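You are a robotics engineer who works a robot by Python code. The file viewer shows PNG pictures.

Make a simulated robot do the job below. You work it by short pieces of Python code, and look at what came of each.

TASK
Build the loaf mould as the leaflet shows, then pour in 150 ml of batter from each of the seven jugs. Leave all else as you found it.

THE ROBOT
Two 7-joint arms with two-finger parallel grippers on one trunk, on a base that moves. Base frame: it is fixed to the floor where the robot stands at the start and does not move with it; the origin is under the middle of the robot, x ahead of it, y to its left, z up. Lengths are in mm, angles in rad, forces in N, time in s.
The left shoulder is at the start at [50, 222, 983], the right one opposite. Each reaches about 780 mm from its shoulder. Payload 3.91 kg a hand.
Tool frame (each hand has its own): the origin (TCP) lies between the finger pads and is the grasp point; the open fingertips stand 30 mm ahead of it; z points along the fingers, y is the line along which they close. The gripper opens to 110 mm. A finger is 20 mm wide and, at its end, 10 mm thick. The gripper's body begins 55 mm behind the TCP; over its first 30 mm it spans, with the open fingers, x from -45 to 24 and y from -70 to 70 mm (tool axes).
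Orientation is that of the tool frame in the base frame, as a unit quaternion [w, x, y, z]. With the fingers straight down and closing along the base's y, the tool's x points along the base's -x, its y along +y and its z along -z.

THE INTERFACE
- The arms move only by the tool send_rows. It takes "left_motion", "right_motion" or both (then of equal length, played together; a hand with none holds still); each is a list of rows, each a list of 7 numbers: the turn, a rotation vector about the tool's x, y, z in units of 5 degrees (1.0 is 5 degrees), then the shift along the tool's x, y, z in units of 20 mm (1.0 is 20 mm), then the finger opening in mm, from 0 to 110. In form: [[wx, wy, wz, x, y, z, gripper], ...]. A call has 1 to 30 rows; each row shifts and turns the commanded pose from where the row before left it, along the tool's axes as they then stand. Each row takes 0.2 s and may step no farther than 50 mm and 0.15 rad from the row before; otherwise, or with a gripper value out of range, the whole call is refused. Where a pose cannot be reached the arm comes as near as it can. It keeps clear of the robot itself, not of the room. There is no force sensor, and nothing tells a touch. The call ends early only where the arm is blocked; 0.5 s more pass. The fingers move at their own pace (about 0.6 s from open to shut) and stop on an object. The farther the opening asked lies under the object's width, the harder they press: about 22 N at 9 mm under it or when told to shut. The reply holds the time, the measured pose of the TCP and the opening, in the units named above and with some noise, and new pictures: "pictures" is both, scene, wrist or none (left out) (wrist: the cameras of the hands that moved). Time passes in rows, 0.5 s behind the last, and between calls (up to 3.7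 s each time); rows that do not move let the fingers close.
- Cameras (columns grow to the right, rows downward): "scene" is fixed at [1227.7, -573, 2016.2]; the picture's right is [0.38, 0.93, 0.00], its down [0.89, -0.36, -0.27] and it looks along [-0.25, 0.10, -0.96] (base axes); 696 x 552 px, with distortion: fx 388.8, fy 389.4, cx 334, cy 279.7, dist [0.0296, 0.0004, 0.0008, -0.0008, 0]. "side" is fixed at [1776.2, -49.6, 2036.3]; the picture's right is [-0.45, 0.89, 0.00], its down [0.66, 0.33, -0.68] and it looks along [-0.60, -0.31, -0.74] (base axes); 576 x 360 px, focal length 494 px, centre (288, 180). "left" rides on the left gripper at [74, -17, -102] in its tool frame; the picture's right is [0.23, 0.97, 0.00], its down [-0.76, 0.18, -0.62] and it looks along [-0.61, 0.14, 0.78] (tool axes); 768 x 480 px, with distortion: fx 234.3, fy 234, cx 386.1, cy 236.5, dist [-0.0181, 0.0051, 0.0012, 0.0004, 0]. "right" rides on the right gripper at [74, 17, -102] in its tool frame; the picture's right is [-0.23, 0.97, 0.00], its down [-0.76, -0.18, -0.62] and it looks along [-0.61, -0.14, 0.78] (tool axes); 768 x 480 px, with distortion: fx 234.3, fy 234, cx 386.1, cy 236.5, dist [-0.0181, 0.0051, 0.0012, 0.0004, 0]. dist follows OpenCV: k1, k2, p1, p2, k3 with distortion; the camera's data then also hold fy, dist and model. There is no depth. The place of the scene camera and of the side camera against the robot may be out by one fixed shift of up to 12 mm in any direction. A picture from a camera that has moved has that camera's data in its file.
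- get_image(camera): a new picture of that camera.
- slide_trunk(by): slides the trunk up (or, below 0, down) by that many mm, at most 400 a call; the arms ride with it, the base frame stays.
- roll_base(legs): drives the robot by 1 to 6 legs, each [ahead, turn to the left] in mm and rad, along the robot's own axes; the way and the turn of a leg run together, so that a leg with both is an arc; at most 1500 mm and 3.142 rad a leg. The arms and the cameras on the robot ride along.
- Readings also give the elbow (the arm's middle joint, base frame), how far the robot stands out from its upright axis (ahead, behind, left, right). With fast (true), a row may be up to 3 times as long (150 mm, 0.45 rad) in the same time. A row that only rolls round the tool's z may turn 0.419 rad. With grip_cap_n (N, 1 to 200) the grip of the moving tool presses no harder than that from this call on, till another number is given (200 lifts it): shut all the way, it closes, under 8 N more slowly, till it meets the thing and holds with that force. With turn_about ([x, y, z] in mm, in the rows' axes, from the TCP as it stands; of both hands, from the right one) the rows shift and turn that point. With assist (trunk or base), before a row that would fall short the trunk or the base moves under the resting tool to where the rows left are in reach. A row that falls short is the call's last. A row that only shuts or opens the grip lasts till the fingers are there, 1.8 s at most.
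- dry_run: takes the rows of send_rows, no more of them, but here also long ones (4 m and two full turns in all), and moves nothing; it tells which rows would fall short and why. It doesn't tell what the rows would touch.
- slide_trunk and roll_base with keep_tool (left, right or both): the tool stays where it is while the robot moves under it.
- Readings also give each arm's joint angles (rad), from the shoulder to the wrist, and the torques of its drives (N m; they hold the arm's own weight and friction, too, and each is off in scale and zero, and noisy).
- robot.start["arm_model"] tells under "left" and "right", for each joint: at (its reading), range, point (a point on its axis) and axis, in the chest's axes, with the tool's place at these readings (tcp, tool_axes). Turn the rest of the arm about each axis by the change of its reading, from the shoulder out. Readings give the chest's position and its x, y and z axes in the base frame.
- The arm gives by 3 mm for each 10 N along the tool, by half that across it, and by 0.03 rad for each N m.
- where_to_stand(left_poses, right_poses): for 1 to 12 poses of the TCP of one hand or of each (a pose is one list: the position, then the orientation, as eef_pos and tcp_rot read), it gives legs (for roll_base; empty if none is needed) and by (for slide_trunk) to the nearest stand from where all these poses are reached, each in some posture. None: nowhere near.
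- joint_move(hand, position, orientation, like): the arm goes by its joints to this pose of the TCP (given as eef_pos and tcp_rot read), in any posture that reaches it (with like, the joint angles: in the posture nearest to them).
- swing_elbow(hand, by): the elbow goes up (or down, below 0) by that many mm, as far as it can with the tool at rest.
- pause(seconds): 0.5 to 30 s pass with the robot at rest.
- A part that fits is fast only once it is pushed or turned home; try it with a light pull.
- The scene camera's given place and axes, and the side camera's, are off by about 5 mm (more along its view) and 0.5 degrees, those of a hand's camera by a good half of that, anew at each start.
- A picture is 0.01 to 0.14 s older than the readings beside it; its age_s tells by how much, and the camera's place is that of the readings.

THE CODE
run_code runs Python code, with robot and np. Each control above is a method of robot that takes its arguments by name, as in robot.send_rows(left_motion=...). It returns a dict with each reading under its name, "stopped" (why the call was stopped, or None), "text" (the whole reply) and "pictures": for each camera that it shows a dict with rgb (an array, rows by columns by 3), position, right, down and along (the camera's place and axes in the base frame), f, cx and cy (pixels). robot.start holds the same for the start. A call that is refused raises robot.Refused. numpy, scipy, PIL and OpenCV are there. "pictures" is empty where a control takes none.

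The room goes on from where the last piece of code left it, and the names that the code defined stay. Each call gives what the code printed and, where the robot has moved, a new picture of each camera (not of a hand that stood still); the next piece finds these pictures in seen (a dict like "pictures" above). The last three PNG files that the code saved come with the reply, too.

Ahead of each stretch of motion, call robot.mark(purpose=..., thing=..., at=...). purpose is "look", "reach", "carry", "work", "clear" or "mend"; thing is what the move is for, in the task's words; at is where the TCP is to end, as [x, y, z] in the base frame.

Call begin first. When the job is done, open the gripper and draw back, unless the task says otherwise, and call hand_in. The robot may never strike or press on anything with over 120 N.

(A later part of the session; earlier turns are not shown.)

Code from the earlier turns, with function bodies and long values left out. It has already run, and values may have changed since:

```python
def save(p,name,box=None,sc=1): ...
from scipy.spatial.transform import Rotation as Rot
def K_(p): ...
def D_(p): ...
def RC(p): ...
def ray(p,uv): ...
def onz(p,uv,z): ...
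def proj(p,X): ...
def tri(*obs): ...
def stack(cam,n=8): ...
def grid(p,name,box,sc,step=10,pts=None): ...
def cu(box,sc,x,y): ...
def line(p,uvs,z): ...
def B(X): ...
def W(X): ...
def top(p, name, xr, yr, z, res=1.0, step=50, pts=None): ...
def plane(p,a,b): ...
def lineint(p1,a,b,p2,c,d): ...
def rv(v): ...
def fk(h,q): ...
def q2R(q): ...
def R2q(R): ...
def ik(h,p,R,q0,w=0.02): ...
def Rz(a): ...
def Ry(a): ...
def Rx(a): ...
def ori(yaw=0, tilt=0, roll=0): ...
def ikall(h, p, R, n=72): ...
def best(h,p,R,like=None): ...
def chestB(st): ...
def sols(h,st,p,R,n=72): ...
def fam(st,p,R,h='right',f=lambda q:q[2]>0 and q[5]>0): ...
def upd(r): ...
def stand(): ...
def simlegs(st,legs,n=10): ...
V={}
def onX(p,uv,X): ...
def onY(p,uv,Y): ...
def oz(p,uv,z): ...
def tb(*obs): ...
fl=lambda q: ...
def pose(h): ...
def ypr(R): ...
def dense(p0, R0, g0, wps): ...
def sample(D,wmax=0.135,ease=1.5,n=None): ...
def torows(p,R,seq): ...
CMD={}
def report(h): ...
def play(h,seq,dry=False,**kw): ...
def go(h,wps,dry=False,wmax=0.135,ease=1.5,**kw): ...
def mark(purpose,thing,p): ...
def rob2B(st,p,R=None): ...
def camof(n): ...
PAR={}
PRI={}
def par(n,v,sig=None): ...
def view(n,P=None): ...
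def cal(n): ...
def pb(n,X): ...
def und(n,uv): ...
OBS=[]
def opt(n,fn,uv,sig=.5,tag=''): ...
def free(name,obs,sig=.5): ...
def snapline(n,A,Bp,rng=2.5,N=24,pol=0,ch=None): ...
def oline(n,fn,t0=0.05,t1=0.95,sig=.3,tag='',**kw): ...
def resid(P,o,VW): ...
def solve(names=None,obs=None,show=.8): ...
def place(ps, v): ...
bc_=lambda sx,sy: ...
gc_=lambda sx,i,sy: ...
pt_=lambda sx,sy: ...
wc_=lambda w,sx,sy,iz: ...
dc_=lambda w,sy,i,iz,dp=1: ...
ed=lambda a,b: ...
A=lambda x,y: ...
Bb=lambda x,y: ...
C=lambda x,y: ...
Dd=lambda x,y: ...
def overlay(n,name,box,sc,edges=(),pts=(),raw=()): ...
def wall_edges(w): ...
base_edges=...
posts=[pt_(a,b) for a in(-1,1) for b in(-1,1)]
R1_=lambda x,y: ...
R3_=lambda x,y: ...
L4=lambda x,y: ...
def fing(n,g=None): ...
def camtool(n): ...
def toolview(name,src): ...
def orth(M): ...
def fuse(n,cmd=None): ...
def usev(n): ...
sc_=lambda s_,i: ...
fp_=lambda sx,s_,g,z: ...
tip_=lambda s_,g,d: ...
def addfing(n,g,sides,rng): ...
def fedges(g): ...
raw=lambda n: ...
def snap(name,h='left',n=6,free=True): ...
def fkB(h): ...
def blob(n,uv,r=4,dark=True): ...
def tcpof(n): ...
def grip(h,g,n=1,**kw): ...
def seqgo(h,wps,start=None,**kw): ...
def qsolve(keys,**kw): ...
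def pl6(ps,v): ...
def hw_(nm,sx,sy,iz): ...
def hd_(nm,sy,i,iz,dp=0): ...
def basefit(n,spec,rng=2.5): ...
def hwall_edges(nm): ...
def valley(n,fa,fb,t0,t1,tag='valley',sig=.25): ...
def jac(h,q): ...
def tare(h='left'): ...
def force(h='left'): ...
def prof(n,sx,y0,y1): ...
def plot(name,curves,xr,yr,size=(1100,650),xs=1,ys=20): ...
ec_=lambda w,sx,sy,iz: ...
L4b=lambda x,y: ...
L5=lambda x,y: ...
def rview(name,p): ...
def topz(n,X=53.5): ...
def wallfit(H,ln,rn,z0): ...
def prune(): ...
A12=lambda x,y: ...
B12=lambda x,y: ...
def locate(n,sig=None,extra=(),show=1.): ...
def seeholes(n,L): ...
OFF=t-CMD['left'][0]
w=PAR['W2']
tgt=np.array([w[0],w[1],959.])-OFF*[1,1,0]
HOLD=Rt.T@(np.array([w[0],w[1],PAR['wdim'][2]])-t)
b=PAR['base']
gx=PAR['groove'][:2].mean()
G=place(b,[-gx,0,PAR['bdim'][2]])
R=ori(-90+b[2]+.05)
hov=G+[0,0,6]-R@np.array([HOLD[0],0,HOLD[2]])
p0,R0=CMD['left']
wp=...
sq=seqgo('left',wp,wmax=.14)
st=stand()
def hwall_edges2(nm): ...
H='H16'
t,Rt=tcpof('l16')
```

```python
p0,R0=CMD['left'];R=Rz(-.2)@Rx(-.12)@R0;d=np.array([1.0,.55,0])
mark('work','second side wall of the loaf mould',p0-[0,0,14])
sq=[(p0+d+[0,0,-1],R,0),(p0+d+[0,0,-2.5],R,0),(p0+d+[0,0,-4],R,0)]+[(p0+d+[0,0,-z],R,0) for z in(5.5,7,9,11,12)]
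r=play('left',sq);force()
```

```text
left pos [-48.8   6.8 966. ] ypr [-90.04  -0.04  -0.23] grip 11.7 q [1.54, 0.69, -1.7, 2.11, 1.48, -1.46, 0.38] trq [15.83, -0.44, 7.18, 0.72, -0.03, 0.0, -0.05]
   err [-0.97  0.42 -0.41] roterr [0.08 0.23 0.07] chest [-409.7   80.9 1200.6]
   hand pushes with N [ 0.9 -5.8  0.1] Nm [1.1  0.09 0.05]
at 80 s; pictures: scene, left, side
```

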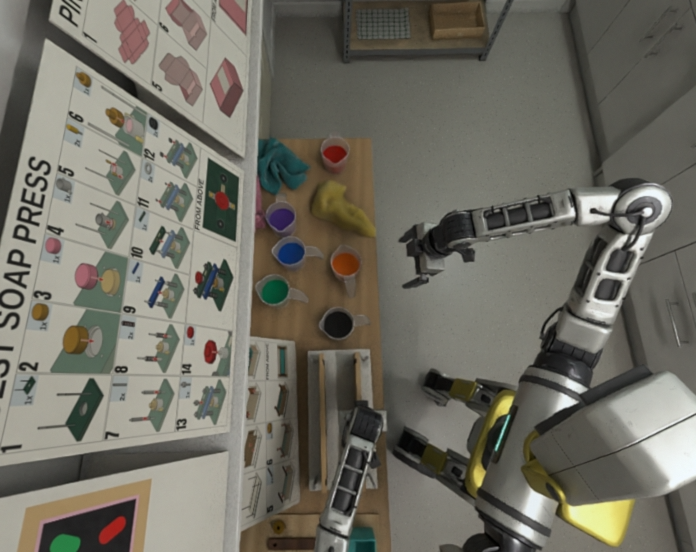

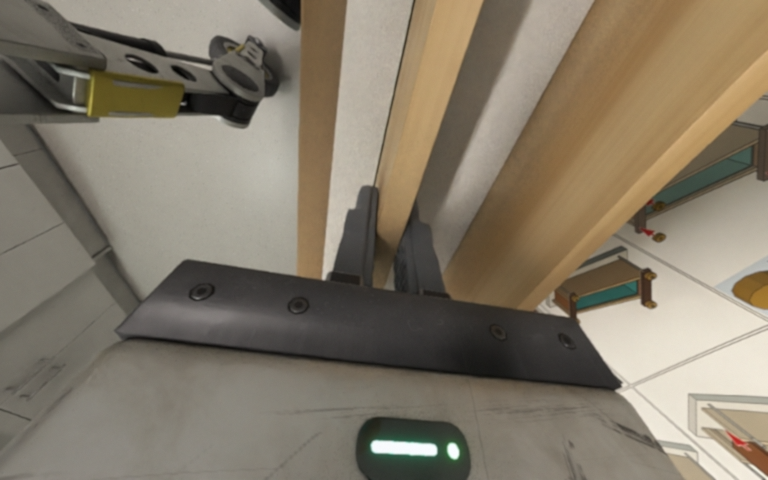

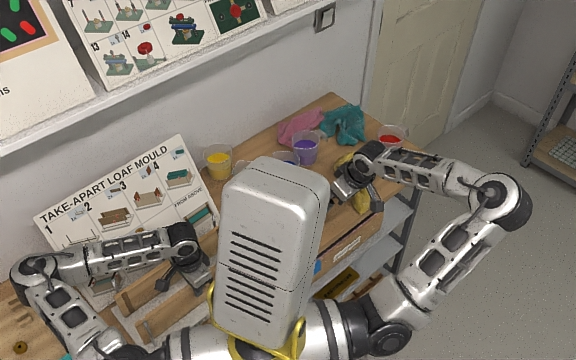

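```python
p0,R0=CMD['left']
r=play('left',[(p0+[-.3,0,-z],R0,0) for z in(2,4.5,6.5)]);force();snap('l17',free=False);snap('r17','right')
par('H17',np.r_[G+[0,0,-7.5],0,0,180],[3,3,3,.5,.5,.5]);PAR['v_r17']=PAR['v_r16'].copy()
overlay('r17','a.png',(490,40,768,230),5.3,hwall_edges2('H17')[1:]+hwall_edges('H10')[2:3])
```

```text
left pos [-49.    6.9 965. ] ypr [-90.04   0.11  -0.02] grip 11.7 q [1.54, 0.68, -1.7, 2.11, 1.47, -1.46, 0.38] trq [9.31, -0.06, 3.37, 0.75, -0.53, 0.54, -0.11]
   err [-0.89  0.44  5.09] roterr [0.23 0.02 0.07] chest [-411.    82.2 1200.8]
   hand pushes with N [ -0.1  -3.5 -18.9] Nm [-0.08 -0.3   0.  ]
l17 read-cmd [-0.89  0.44  5.09] cam-cmd [0.11 0.98 5.82] rot [ 0.25 -0.03  0.06]
at 80 s; pictures: scene, side, a.png
```

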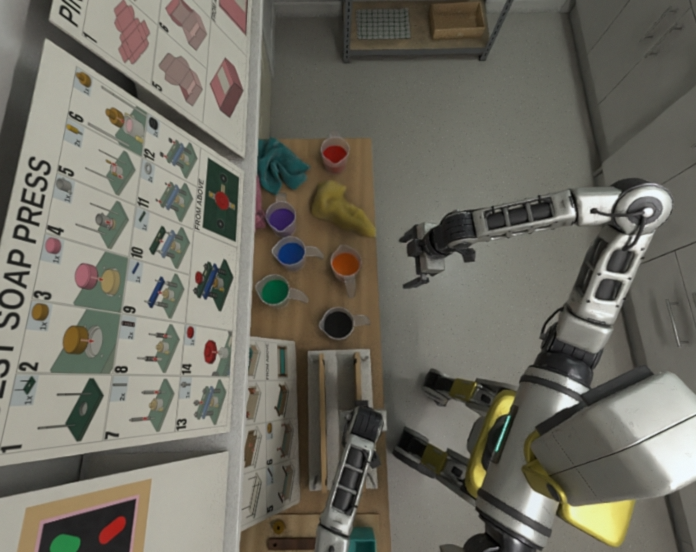

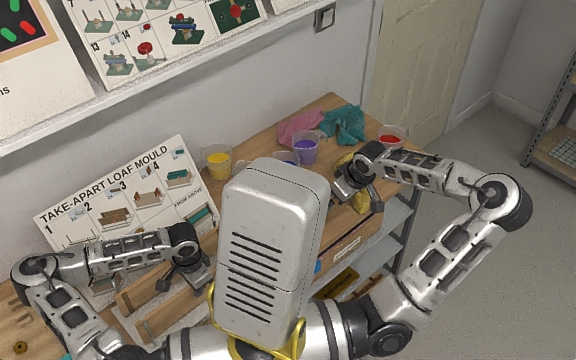

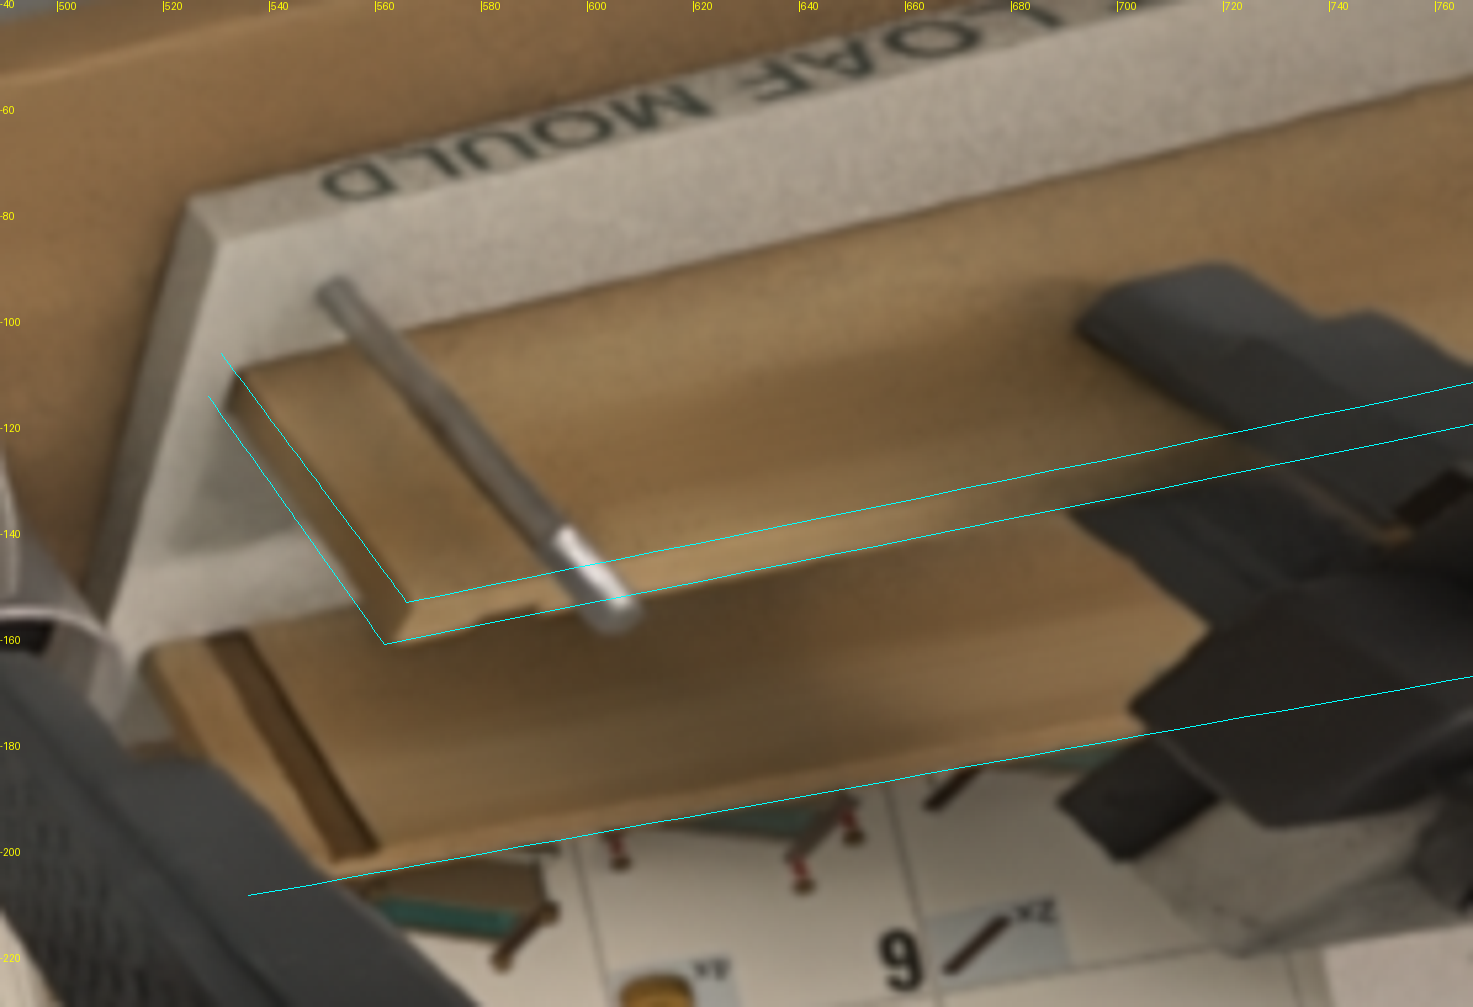

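```python
par('L',[-27,405,-1.8],[10,10,3]);par('ldim',[39,134,958],[4,6,8])
lc_=lambda sx,sy:(lambda P:place(P['L'],[sx*P['ldim'][0],sy*P['ldim'][1],P['ldim'][2]]))
opt('l12',lc_(1,1),B12(566,721),.7,'L');opt('l12',lc_(-1,1),B12(850,912),.7,'L')
opt('l4',lc_(1,1),Dd(437,97),1,'L');opt('l4',lc_(-1,1),Dd(234,40),1,'L')
opt('r2',lc_(1,-1),C(817,458),.7,'L');opt('r2',lc_(-1,-1),C(1252,450),1.,'L');opt('r2',lc_(1,1),C(1445,1052),1,'L')
opt('r1',lc_(1,-1),R1_(590,747),.7,'L');opt('r1',lc_(1,1),R1_(780,1122),.7,'L');opt('r1',lc_(-1,1),R1_(902,1103),.7,'L')
opt('l5',lc_(-1,-1),L5(318,1137),1,'L')
LO_=lambda:[o for o in OBS if o['tag'].startswith('L')]
solve(['L','ldim'],LO_(),show=1.)
oline('l4',ed(lc_(-1,-1),lc_(-1,1)),.4,.95,rng=2,tag='L e');oline('l12',ed(lc_(1,-1),lc_(1,1)),.6,.95,rng=2,tag='L e',pol=0);oline('l5',ed(lc_(-1,-1),lc_(-1,1)),.05,.3,rng=2,tag='L e')
oline('l13',ed(lc_(-1,-1),lc_(-1,1)),.1,.9,rng=2,tag='L e')
solve(['L','ldim'],LO_(),show=.6)
lin_edges=[ed(lc_(s_,-1),lc_(s_,1)) for s_ in(-1,1)]+[ed(lc_(-1,s_),lc_(1,s_)) for s_ in(-1,1)]
def e_edges(w): return [ed(ec_(w,s_,-1,1),ec_(w,s_,1,1)) for s_ in(-1,1)]+[ed(ec_(w,-1,s_,1),ec_(w,1,s_,1)) for s_ in(-1,1)]+[ed(ec_(w,1,s_,0),ec_(w,1,s_,1)) for s_ in(-1,1)]
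overlay('l4','a.png',(190,0,360,280),5,lin_edges+e_edges('E1'))
overlay('l13','b.png',(450,40,768,310),4,lin_edges+e_edges('E1')+e_edges('E2'))
print('liner side at E1',place(PAR['L'],[PAR['ldim'][0],90,0]),'E1 face',ec_('E1',-1,0,1)(PAR))
```

```text
res l4 L [-1.8  2.4]
L [-29.6  409.75  -1.76] +- [0.44 0.49 0.19]
ldim [ 39.93 134.1  954.47] +- [0.4  0.45 0.6 ]
  res l12 L [-1.   0.6]
  res l12 L [-0.9 -0.2]
  res l4 L [-0.9  2.8]
  res l4 L [2.1 0.2]
  res r2 L [-0.6 -0.7]
  res r2 L [-1.4  0.6]
  res r2 L [-1.3 -0.3]
  res r1 L [0.5 1.3]
  res r1 L [-1.3  0.6]
  res l5 L [-0.1 -1.1]
  res l13 L e (np.float64(1.02), np.float64(0.29))
L [-28.66 409.84  -1.97] +- [0.3  0.39 0.11]
ldim [ 39.45 133.94 954.84] +- [0.15 0.41 0.28]
liner side at E1 [ 13.86 498.43   0.  ] E1 face [ 26.37 495.61 961.49]
at 80 s; pictures: a.png, b.png
```

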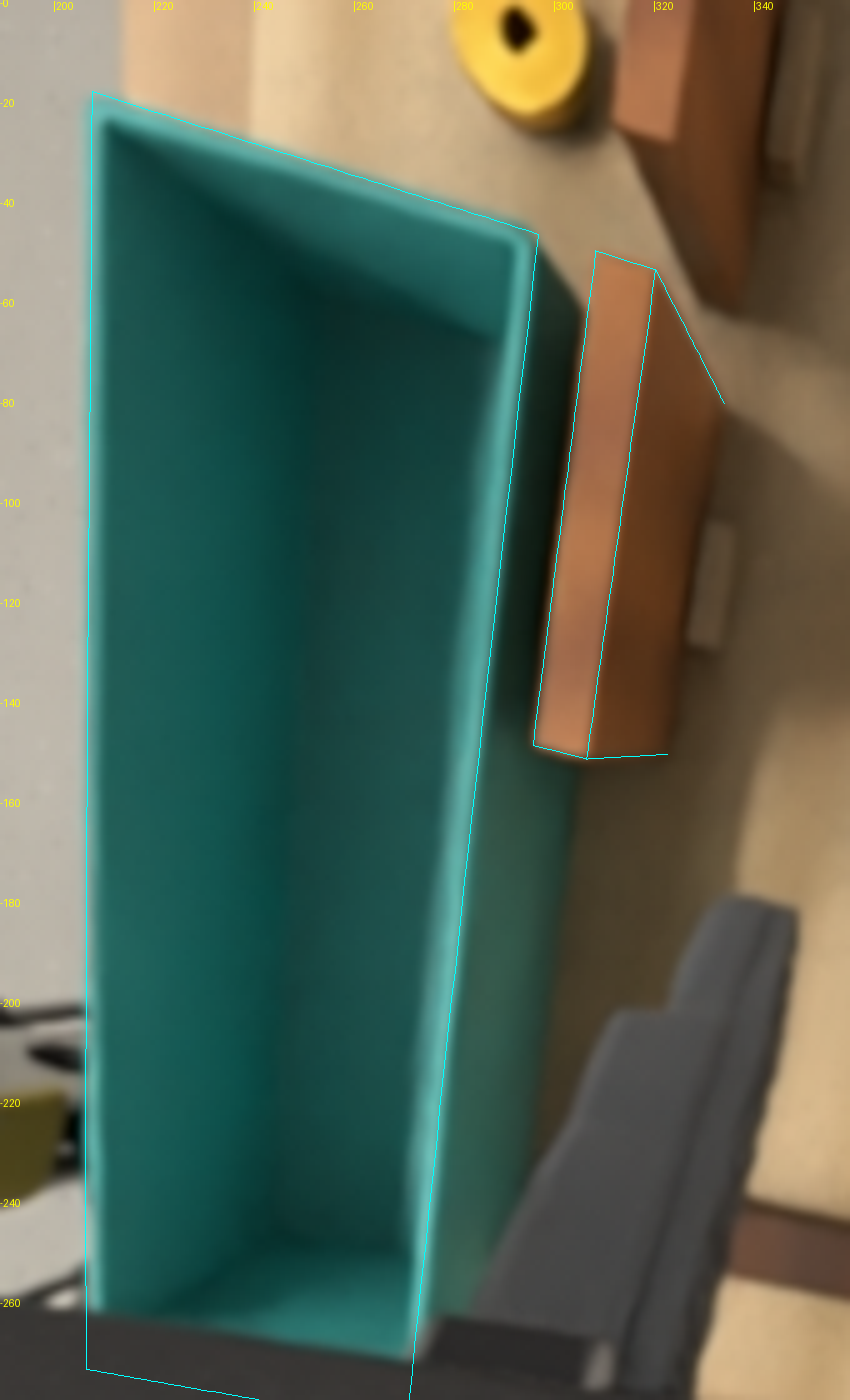

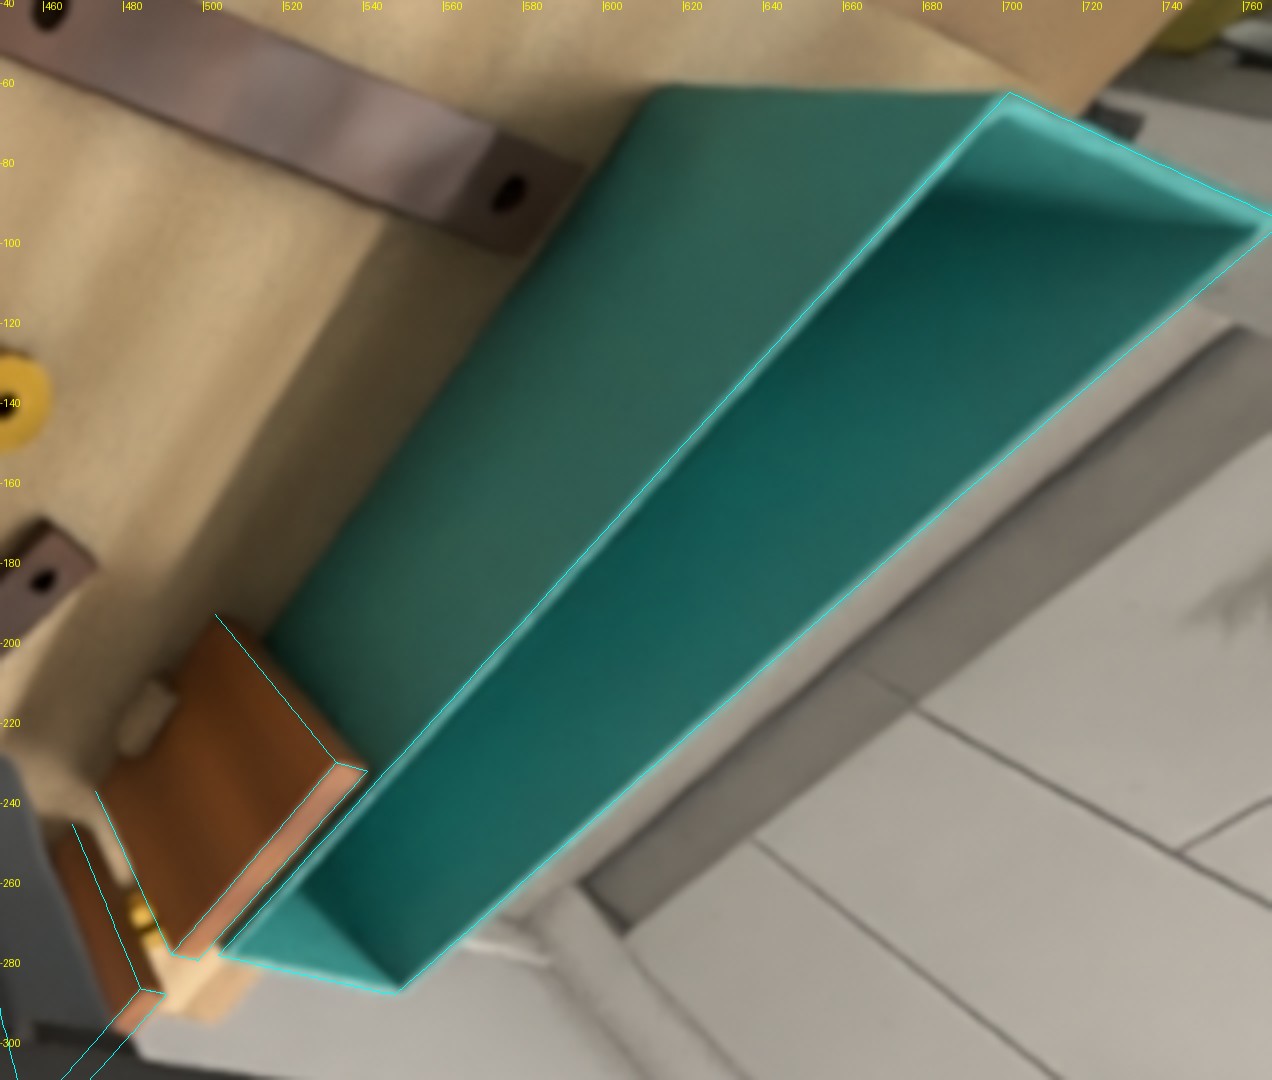

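```python
p0,R0=CMD['left'];a=p0+[-.4,.3,4.6]
mark('clear','second side wall of the loaf mould',a+[0,0,90])
r=play('left',[(p0+[-.2,.2,2.5],R0,0),(a,R0,0),(a,R0,0),(a,R0,28)])
e=PAR['E1'];R=ori(-180+e[2])
wp=[(a+[0,0,48],R0,28,22,15),(a+[5,15,100],R0,None,30,40),([15,260,1075],None,20,40,60),([e[0],e[1]-10,1045],R,14.6,36,30),([e[0],e[1],999],R,14.6,22)]
go('left',wp,dry=True)
mark('reach','end wall of the loaf mould',[e[0],e[1],966])
r=go('left',wp);snap('l18');snap('r18','right')
overlay('l18','a.png',(250,0,560,300),4.3,lin_edges+e_edges('E1')+e_edges('E2'),[PAR['nutB'],PAR['h2a']])
```

```text
left pos [-48.7   7.9 965.3] ypr [-90.04   0.09  -0.13] grip 28.0 q [1.53, 0.68, -1.7, 2.11, 1.47, -1.46, 0.38] trq [13.87, -0.23, 6.02, 0.7, -0.04, 0.05, -0.09]
   err [-0.25  1.2   0.79] roterr [0.21 0.13 0.07] chest [-410.9   81.  1201.1]
20 rows every row is in reach
left pos [ 30.6 495.9 998.9] ypr [-91.91  -0.16  -0.2 ] grip 14.8 q [1.62, 2.14, -1.64, 1.87, 1.54, -1.56, -1.35] trq [-1.89, -0.16, 6.91, 0.12, -0.05, 0.02, -0.12]
   err [-1.38  0.5  -0.1 ] roterr [-0.15  0.21 -0.05] chest [-409.8   82.2 1202.7]
l18 read-cmd [-1.38  0.5  -0.1 ] cam-cmd [0.21 0.44 1.18] rot [-0.15  0.12 -0.08]
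at 86 s; pictures: scene, left, side, a.png
```

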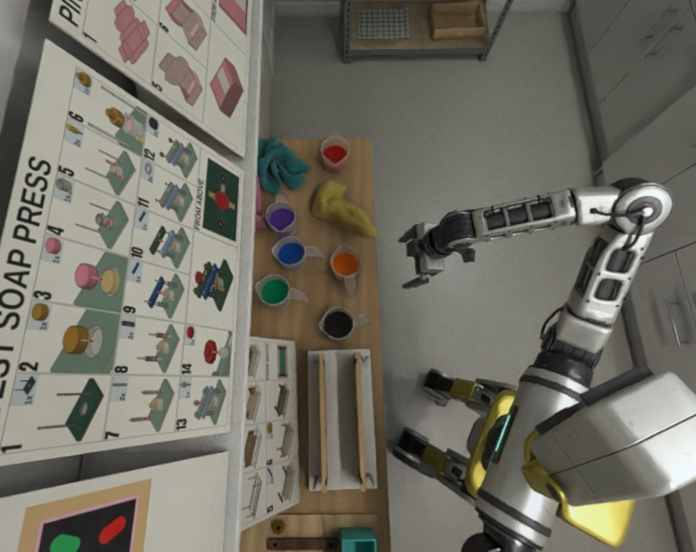

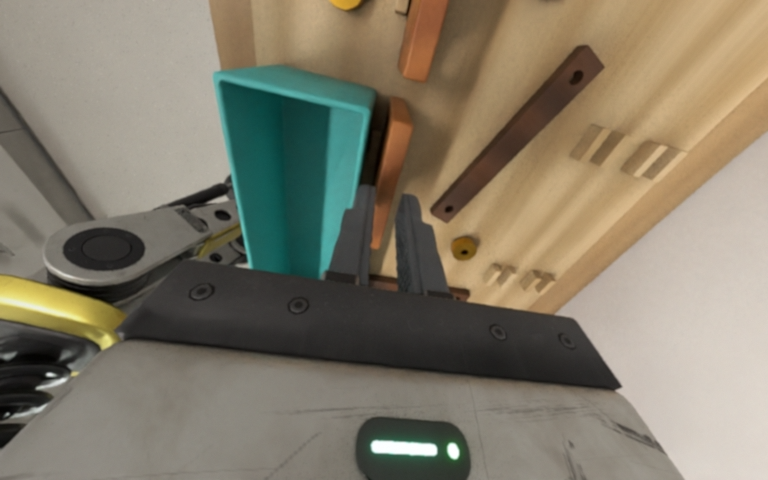

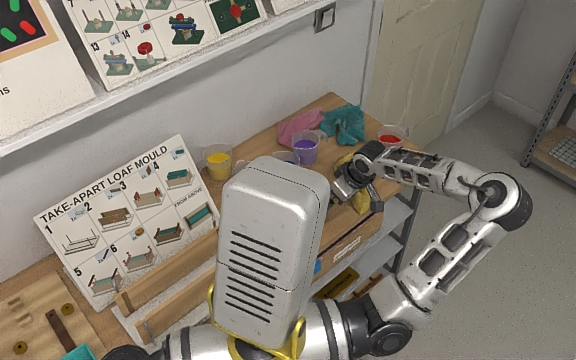

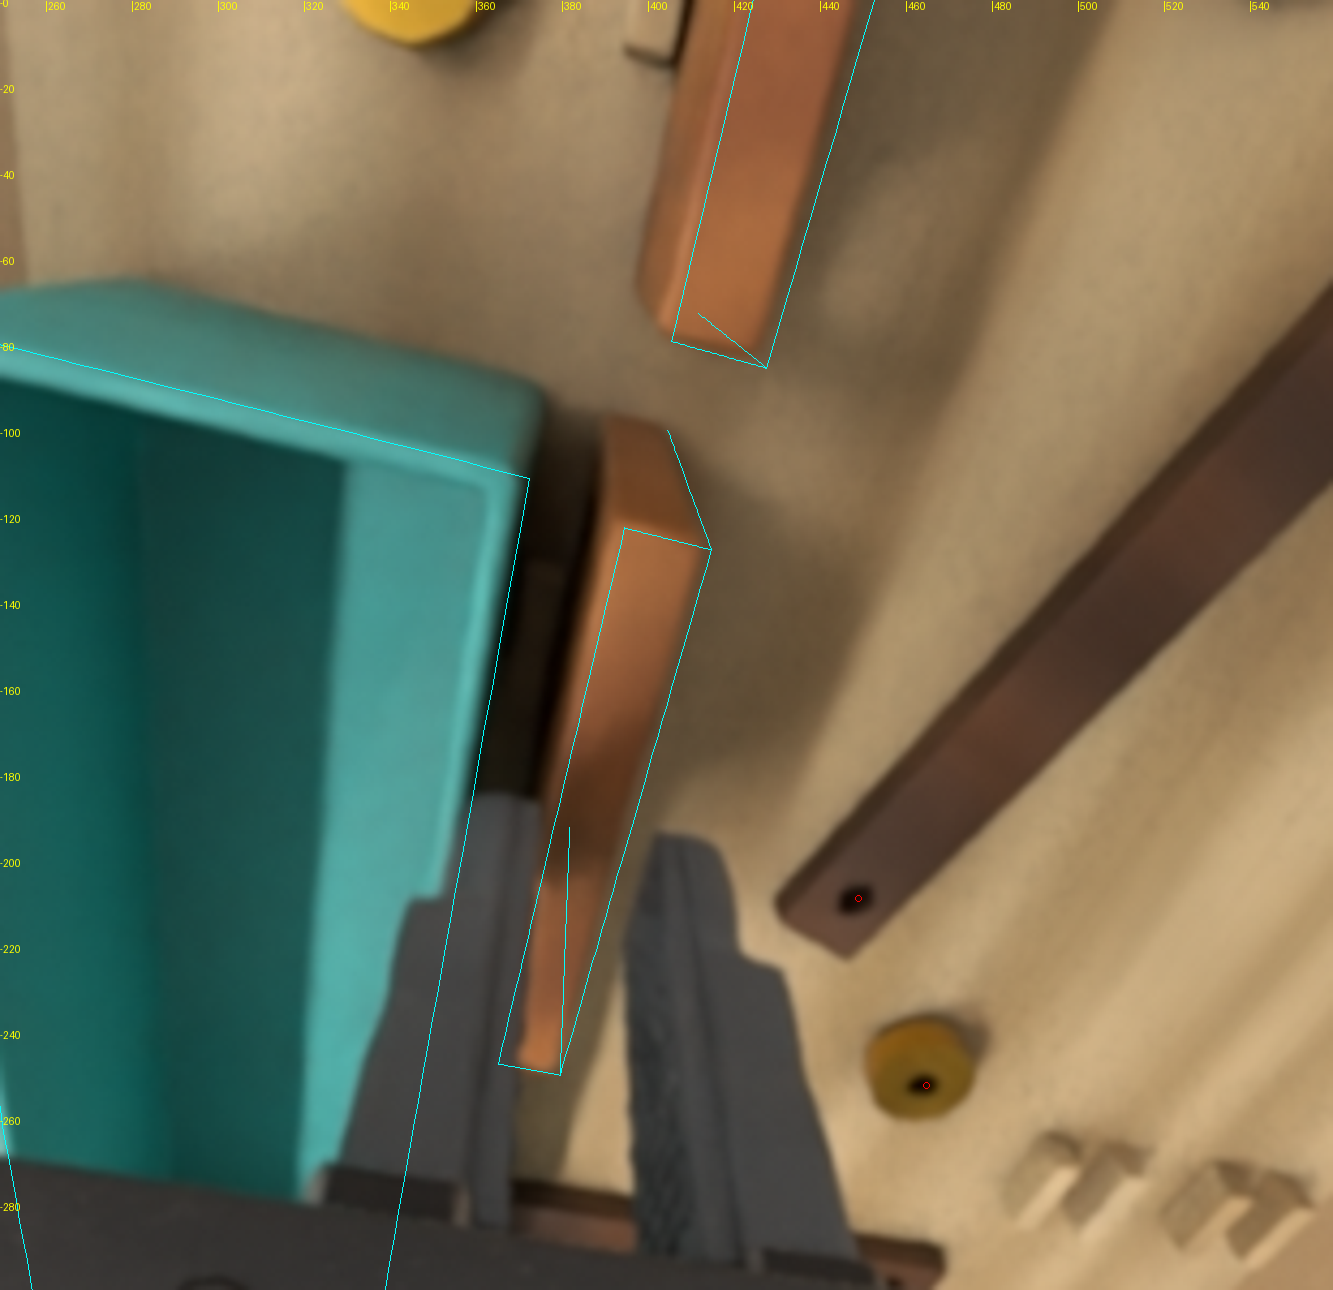

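```python
PRI['edim']=(np.array([5.9,45,92.5]),np.array([.3,1,3]))
seeholes('l18',[('nutB',5),('h2a',6)])
oline('l18',ed(ec_('E1',1,-1,1),ec_('E1',1,1,1)),.15,.92,rng=3,tag='E e');oline('l18',ed(ec_('E1',-1,1,1),ec_('E1',1,1,1)),.2,.8,rng=2.5,tag='E e',N=8)
oline('l18',ed(ec_('E1',-1,-1,1),ec_('E1',1,-1,1)),.45,.85,rng=2.5,tag='E e',N=8)
oline('l18',ed(ec_('E1',-1,-1,0),ec_('E1',-1,1,0)),.6,.9,rng=2.5,tag='E b',N=12,sig=.8)
oline('l18',ed(ec_('E2',1,-1,1),ec_('E2',1,1,1)),.05,.45,rng=5,tag='E e');oline('l18',ed(ec_('E2',-1,-1,1),ec_('E2',1,-1,1)),.2,.8,rng=3,tag='E e',N=8)
for n in('l4',):
    oline(n,ed(ec_('E1',1,-1,1),ec_('E1',1,1,1)),.1,.9,rng=1.5,tag='E e');oline(n,ed(ec_('E1',-1,-1,1),ec_('E1',-1,1,1)),.1,.8,rng=1.5,tag='E e')
oline('l12',ed(ec_('E1',1,-1,1),ec_('E1',1,1,1)),.1,.9,rng=1.5,tag='E e');oline('l12',ed(ec_('E1',-1,-1,1),ec_('E1',-1,1,1)),.1,.9,rng=1.5,tag='E e')
solve(['v_l18','v_l12','v_l4','E1','E2','edim'],[o for o in OBS if o['n'] in('l18','l12','l4','l5','l6') and not o['tag'].startswith('L')],show=.8)
t,Rt=tcpof('l18');OFF=t-CMD['left'][0];print(t,OFF,ypr(Rt))
```

```text
res l4 E [-1.1 -0.6]
  res l4 E [-1.2 -1. ]
  res l6 E [-0.3  1.1]
  res l12 E [0.3 1.1]
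  res l18 E b (np.float64(2.74), np.float64(0.56))
E1 [ 31.73 495.44  88.01] +- [0.2  0.14 0.16]
E2 [ 35.14 605.51  88.16] +- [0.32 0.31 0.4 ]
edim [ 5.55 44.93 92.77] +- [0.08 0.12 0.28]
[ 32.71 495.28 999.12] [ 0.77 -0.15  0.12] [-91.87  -0.08  -0.11]
at 86 s; pictures: none, as the robot has not moved
```

```python
e=PAR['E1'];R=CMD['left'][1];tgt=np.array([e[0],e[1],965.5])-OFF*[1,1,0];tare()
r=go('left',[(tgt+[0,0,29],R,None,4,0),(tgt,R,None,7)]);force()
r=grip('left',0);snap('l19')
overlay('l19','a.png',(250,0,560,300),4.3,lin_edges+e_edges('E1')+e_edges('E2'),[PAR['nutB'],PAR['h2a']])
```

```text
left pos [ 31.4 496.  985.3] ypr [-91.91   0.29  -0.29] grip 14.9 q [1.62, 2.13, -1.68, 1.86, 1.52, -1.52, -1.35] trq [-8.14, -1.86, -9.68, 1.69, 1.37, 1.07, 0.04]
   err [ 0.42  0.43 19.8 ] roterr [ 0.3   0.28 -0.05] chest [-413.7   79.1 1200.5]
   hand pushes with N [  2.2  -8.3 -57.2] Nm [ 0.01 -0.18  0.16]
left pos [ 31.7 496.  985.3] ypr [-91.8    0.22  -0.04] grip 11.0 q [1.62, 2.13, -1.68, 1.86, 1.52, -1.52, -1.36] trq [-7.25, -0.98, -10.52, 2.39, 1.28, 0.99, -0.06]
   err [ 0.74  0.44 19.8 ] roterr [0.23 0.04 0.06] chest [-413.6   79.  1200.1]
l19 read-cmd [ 0.74  0.44 19.8 ] cam-cmd [ 0.91 -1.37 20.61] rot [0.18 0.06 0.05]
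at 88 s; pictures: scene, right, left, side, a.png
```

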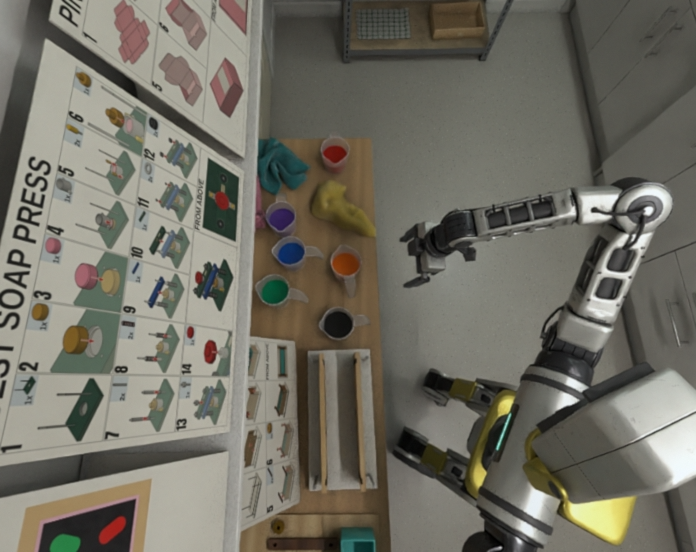

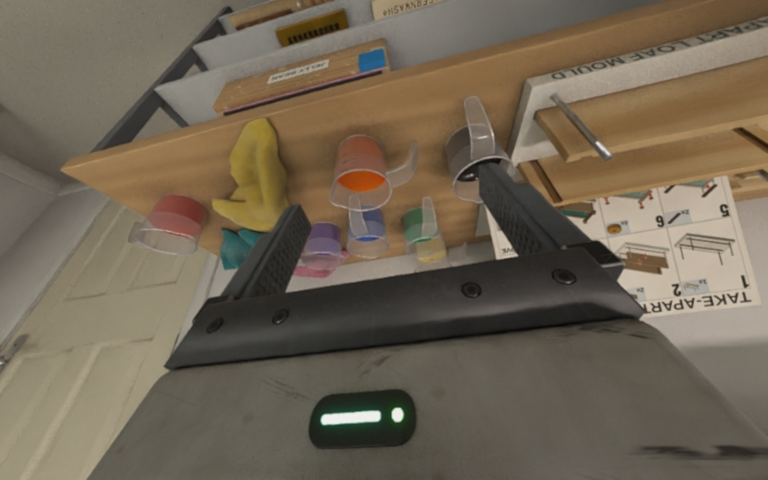

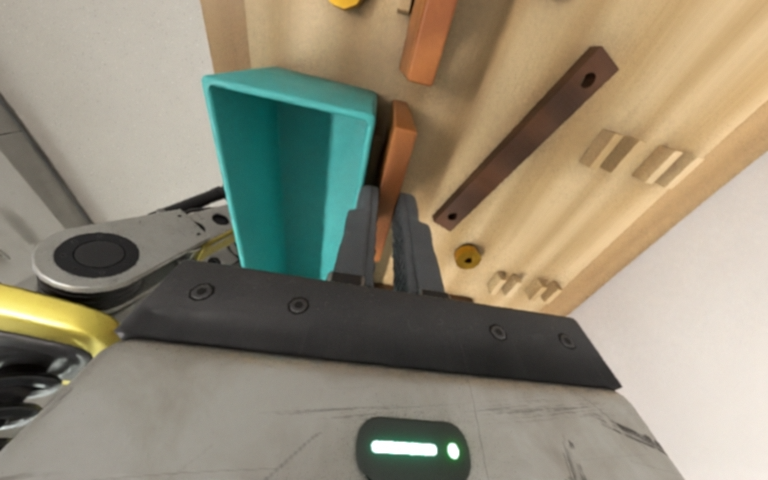

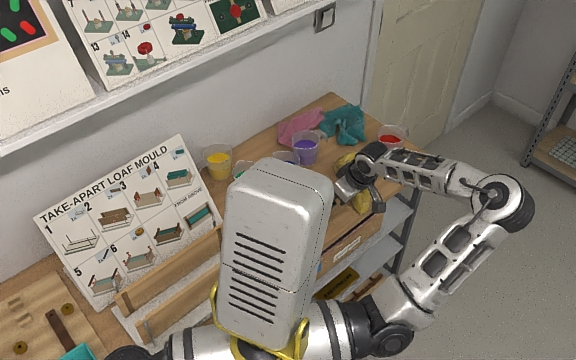

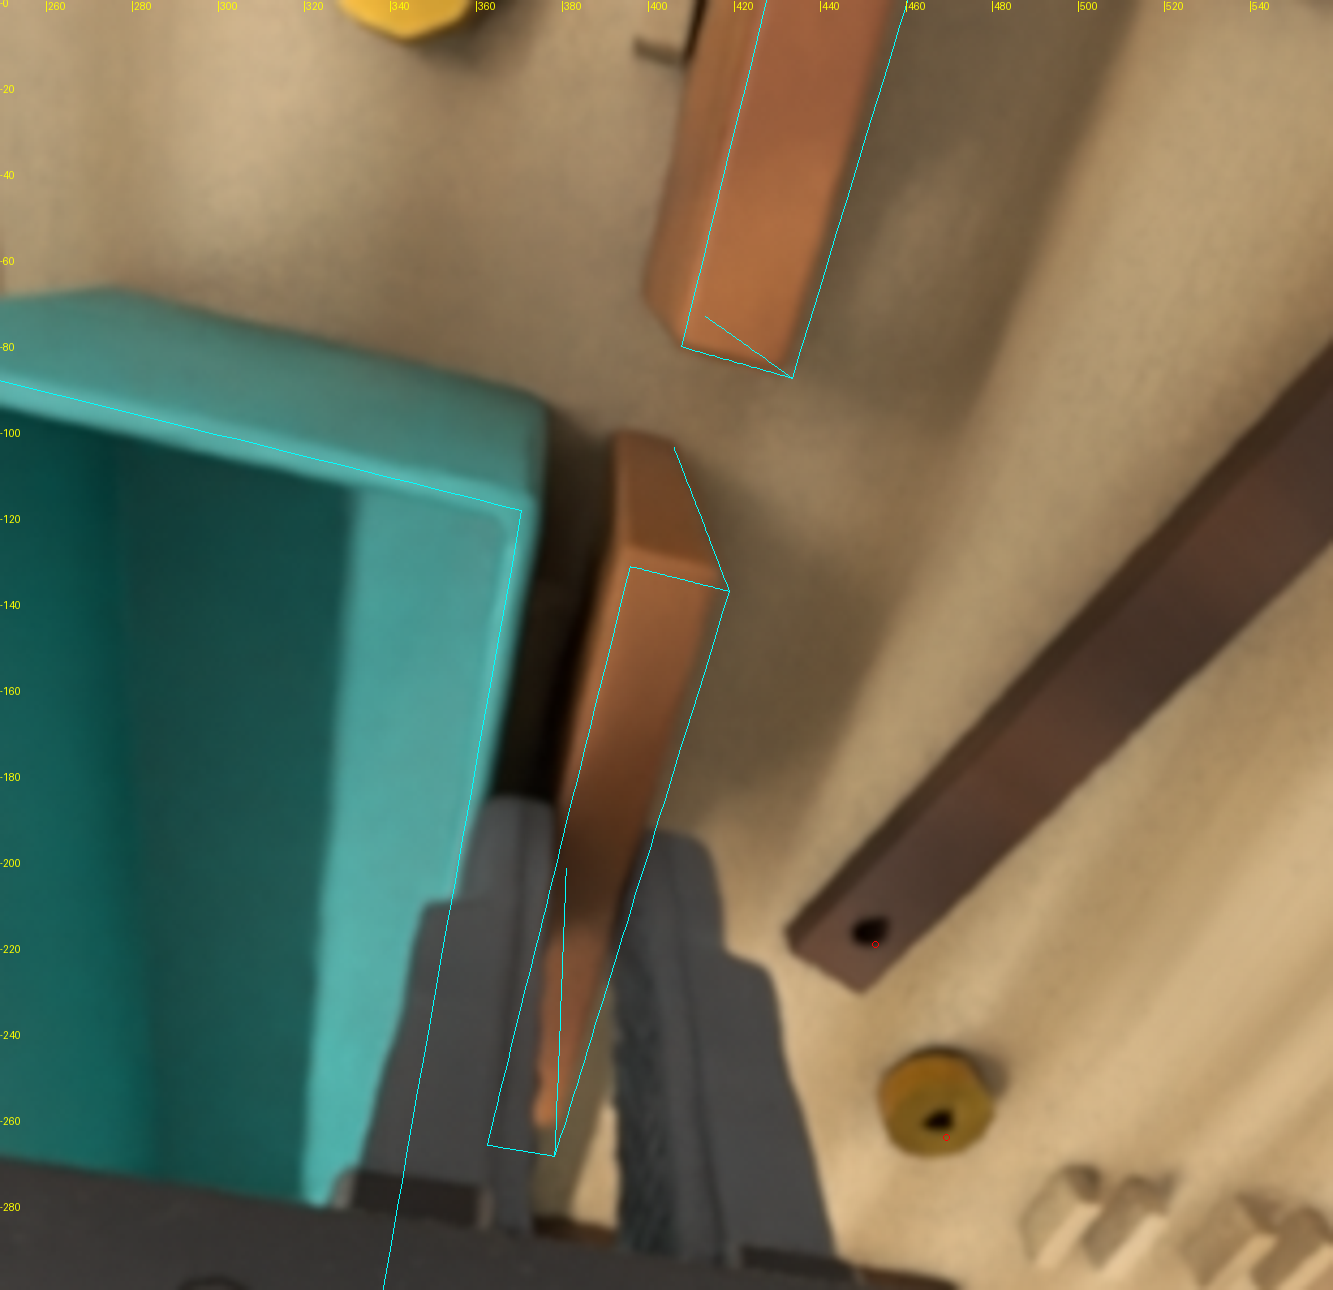

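```python
p0,R0=CMD['left']
mark('mend','end wall of the loaf mould',[p0[0],p0[1],993])
r=go('left',[([p0[0]+.3,p0[1],984.5],R0,None,8,0),([p0[0]+.3,p0[1],993],R0,None,4)],ease=1);force();snap('l20')
seeholes('l20',[('nutB',5),('h2a',6)]);oline('l20',ed(ec_('E2',1,-1,1),ec_('E2',1,1,1)),.05,.45,rng=4,tag='E e');oline('l20',ed(ec_('E2',-1,-1,1),ec_('E2',1,-1,1)),.2,.8,rng=3,tag='E e',N=8)
t,Rt=locate('l20')
he_=lambda nm,sx,sy,iz:(lambda P:pl6(P[nm],[sx*P['edim'][0],sy*P['edim'][1],(iz-1)*P['edim'][2]]))
def he_edges(nm): return [ed(he_(nm,s_,-1,1),he_(nm,s_,1,1)) for s_ in(-1,1)]+[ed(he_(nm,-1,s_,i),he_(nm,1,s_,i)) for s_,i in((-1,1),(1,1),(1,0))]+[ed(he_(nm,s_,1,0),he_(nm,s_,1,1)) for s_ in(-1,1)]+[ed(he_(nm,-1,-1,0),he_(nm,-1,1,0))]
par('HE20',[31.7,495.4,961.1+7.7,0,0,-2],[2,2,3,2,2,1])
overlay('l20','a.png',(320,70,470,290),6.5,lin_edges+he_edges('HE20'))
```

```text
left pos [ 31.2 496.7 994.4] ypr [-91.8    0.09  -0.13] grip 11.0 q [1.61, 2.14, -1.64, 1.87, 1.54, -1.54, -1.35] trq [-1.5, -1.06, 7.08, 0.46, 0.12, -0.08, -0.07]
   err [-0.03  1.12  1.4 ] roterr [0.09 0.13 0.06] chest [-409.9   81.6 1200.1]
   hand pushes with N [ 1.9 -1.7  1.2] Nm [0.17 0.49 0.05]
l20 read-cmd [-0.03  1.12  1.4 ] cam-cmd [0.17 1.12 1.57] rot [0.07 0.2  0.05]
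l20 tcp [ 31.21 495.92 993.13] [-91.8    0.1   -0.18] minus cmd [-0.04  0.33  0.13] [0.11 0.18 0.05]
at 90 s; pictures: scene, right, left, side, a.png
```

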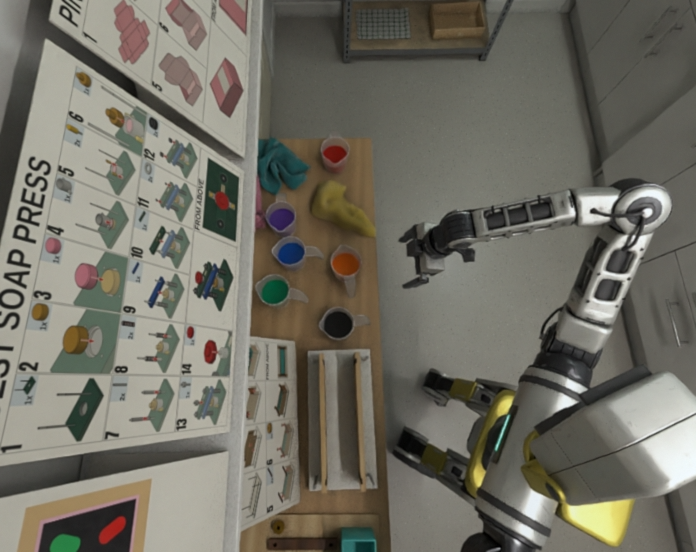

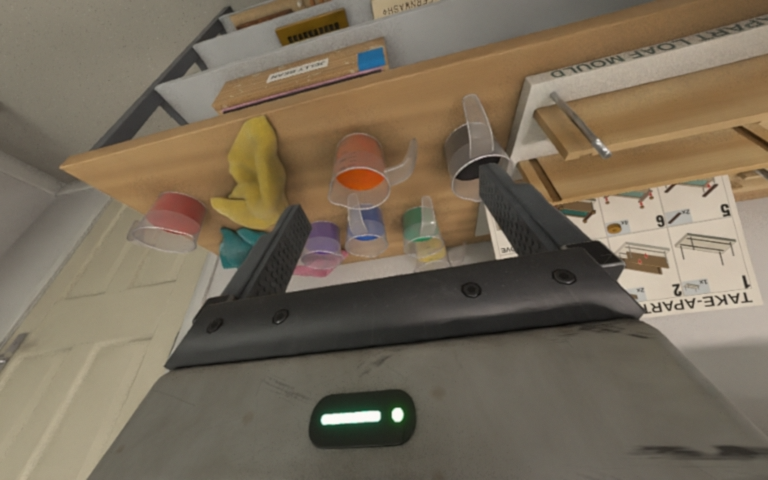

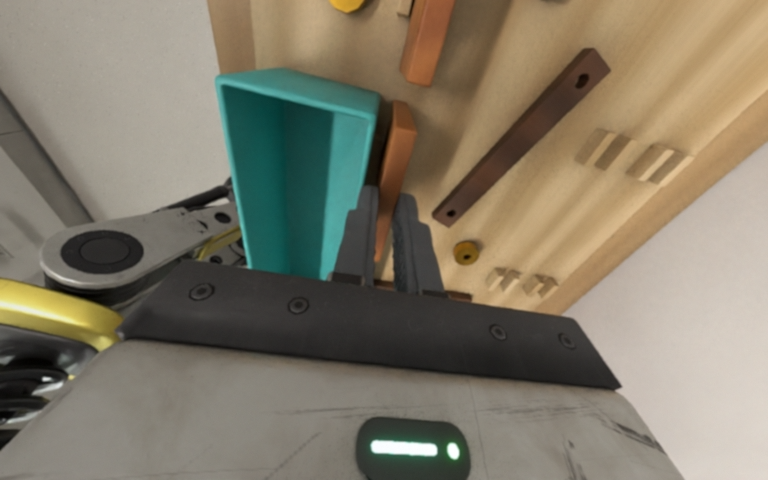

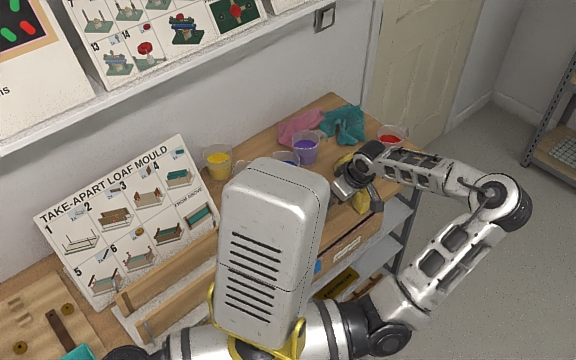

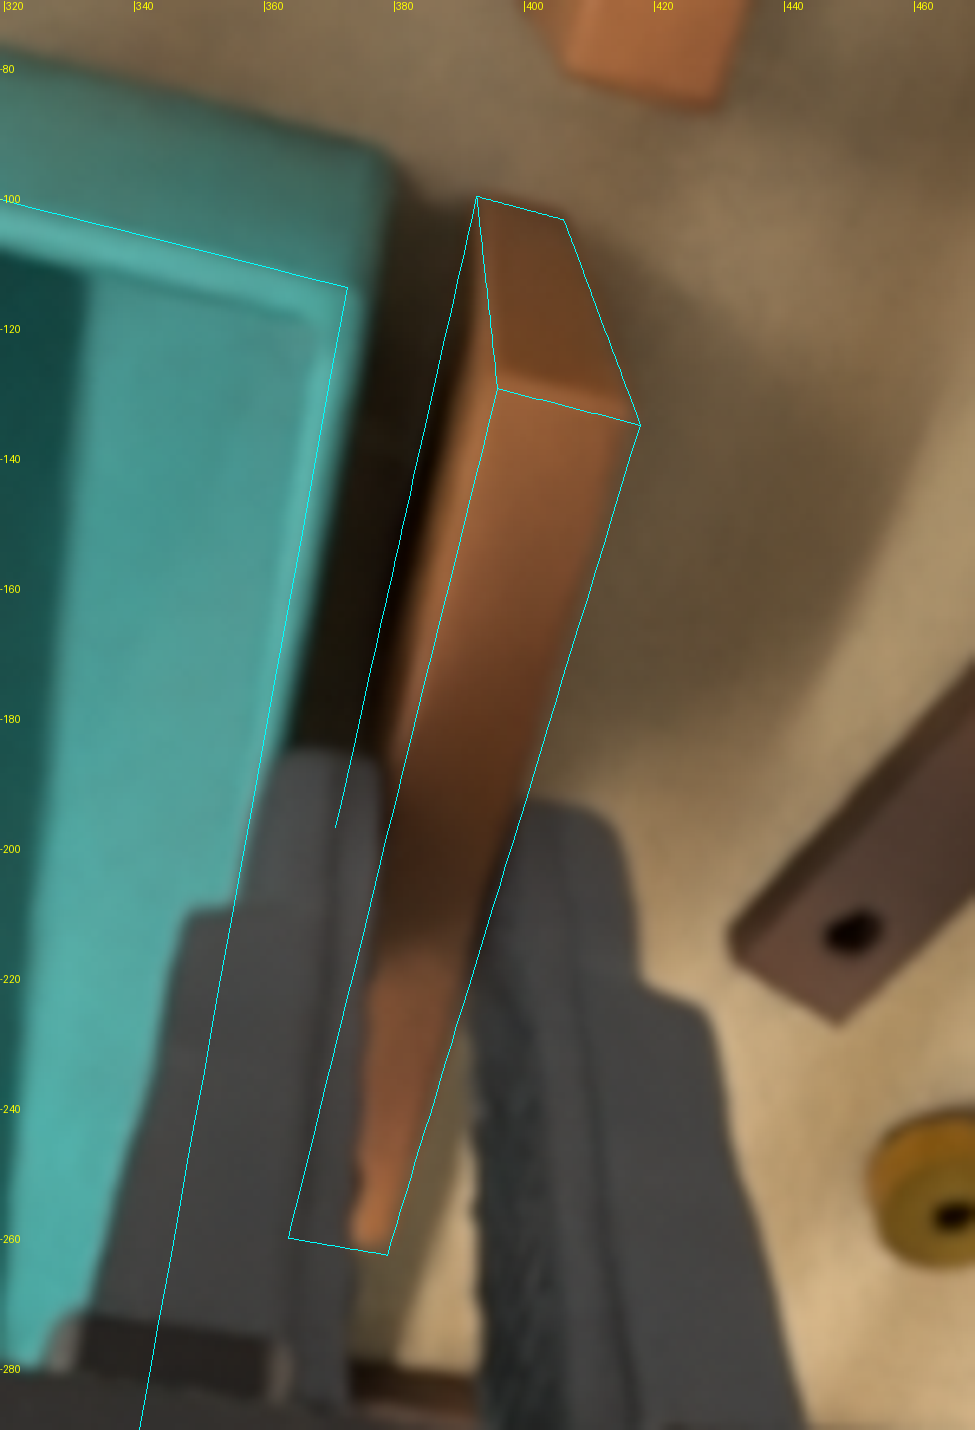

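```python
HE=Rt.T@(PAR['HE20'][:3]-t);print('top centre in tool',HE)
b=PAR['base'];dy=PAR['dado'][:2].mean();S1=place(b,[0,dy+.2,976.5]);R=ori(b[2])
hov=S1+[0,0,6+92.8]-R@np.array([HE[0],0,HE[2]]);print(hov)
p0,R0=CMD['left']
wp=[(p0+[0,0,20],None,None,12,5),(p0+[0,0,112],None,None,25,22),([20,380,1115],ori(-60),None,30,40),([0,230,1118],R,None,30,40),(hov+[0,12,14],R,None,22,12),(hov,R,None,10)]
go('left',wp,dry=True,wmax=.12)
mark('carry','end wall of the loaf mould',hov-[0,0,99])
r=go('left',wp,wmax=.12);snap('l21');snap('r21','right');tare()
par('S1',[47.4,5.2,875.2,0,0,.05],[.5,1,.7,.1,1,.2]);par('S2',[-48.8,5.8,875.2,0,0,180.05],[.5,1,.7,.1,1,.2])
def side_edges(nm): return [ed(hw_(nm,sx,-1,1),hw_(nm,sx,1,1)) for sx in(-1,1)]+[ed(hw_(nm,-1,sy,1),hw_(nm,1,sy,1)) for sy in(-1,1)]+[ed(hd_(nm,sy,i,1),hd_(nm,sy,i,1,1)) for sy in(-1,1) for i in(0,1)]+[ed(hd_(nm,sy,0,1,1),hd_(nm,sy,1,1,1)) for sy in(-1,1)]
t,Rt=tcpof('l21');par('HE21',np.r_[t+Rt@HE,0,0,90],[1.5,1.5,2,1.5,1.5,.7])
overlay('l21','a.png',(280,20,520,260),5.5,side_edges('S1')+side_edges('S2')+he_edges('HE21'),posts)
overlay('r21','b.png',(490,60,768,300),5,side_edges('S1')+side_edges('S2')+he_edges('HE21'),posts)
```

```text
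top centre in tool [-0.55  0.58 24.33]
[  -1.4   147.45 1099.63]
25 rows every row is in reach
left pos [  -1.2  148.1 1099. ] ypr [ 0.1   0.2  -0.28] grip 11.0 q [1.37, 1.18, -1.01, 2.26, 1.76, -1.9, 1.6] trq [10.12, 1.19, 6.04, -0.15, -0.02, 0.06, -0.11]
   err [ 0.17  0.6  -0.63] roterr [-0.28  0.2   0.06] chest [-410.6   81.3 1205.4]
l21 read-cmd [ 0.17  0.6  -0.63] cam-cmd [0.49 0.32 0.54] rot [-0.29  0.15  0.04]
at 95 s; pictures: scene, left, side, a.png, b.png
```

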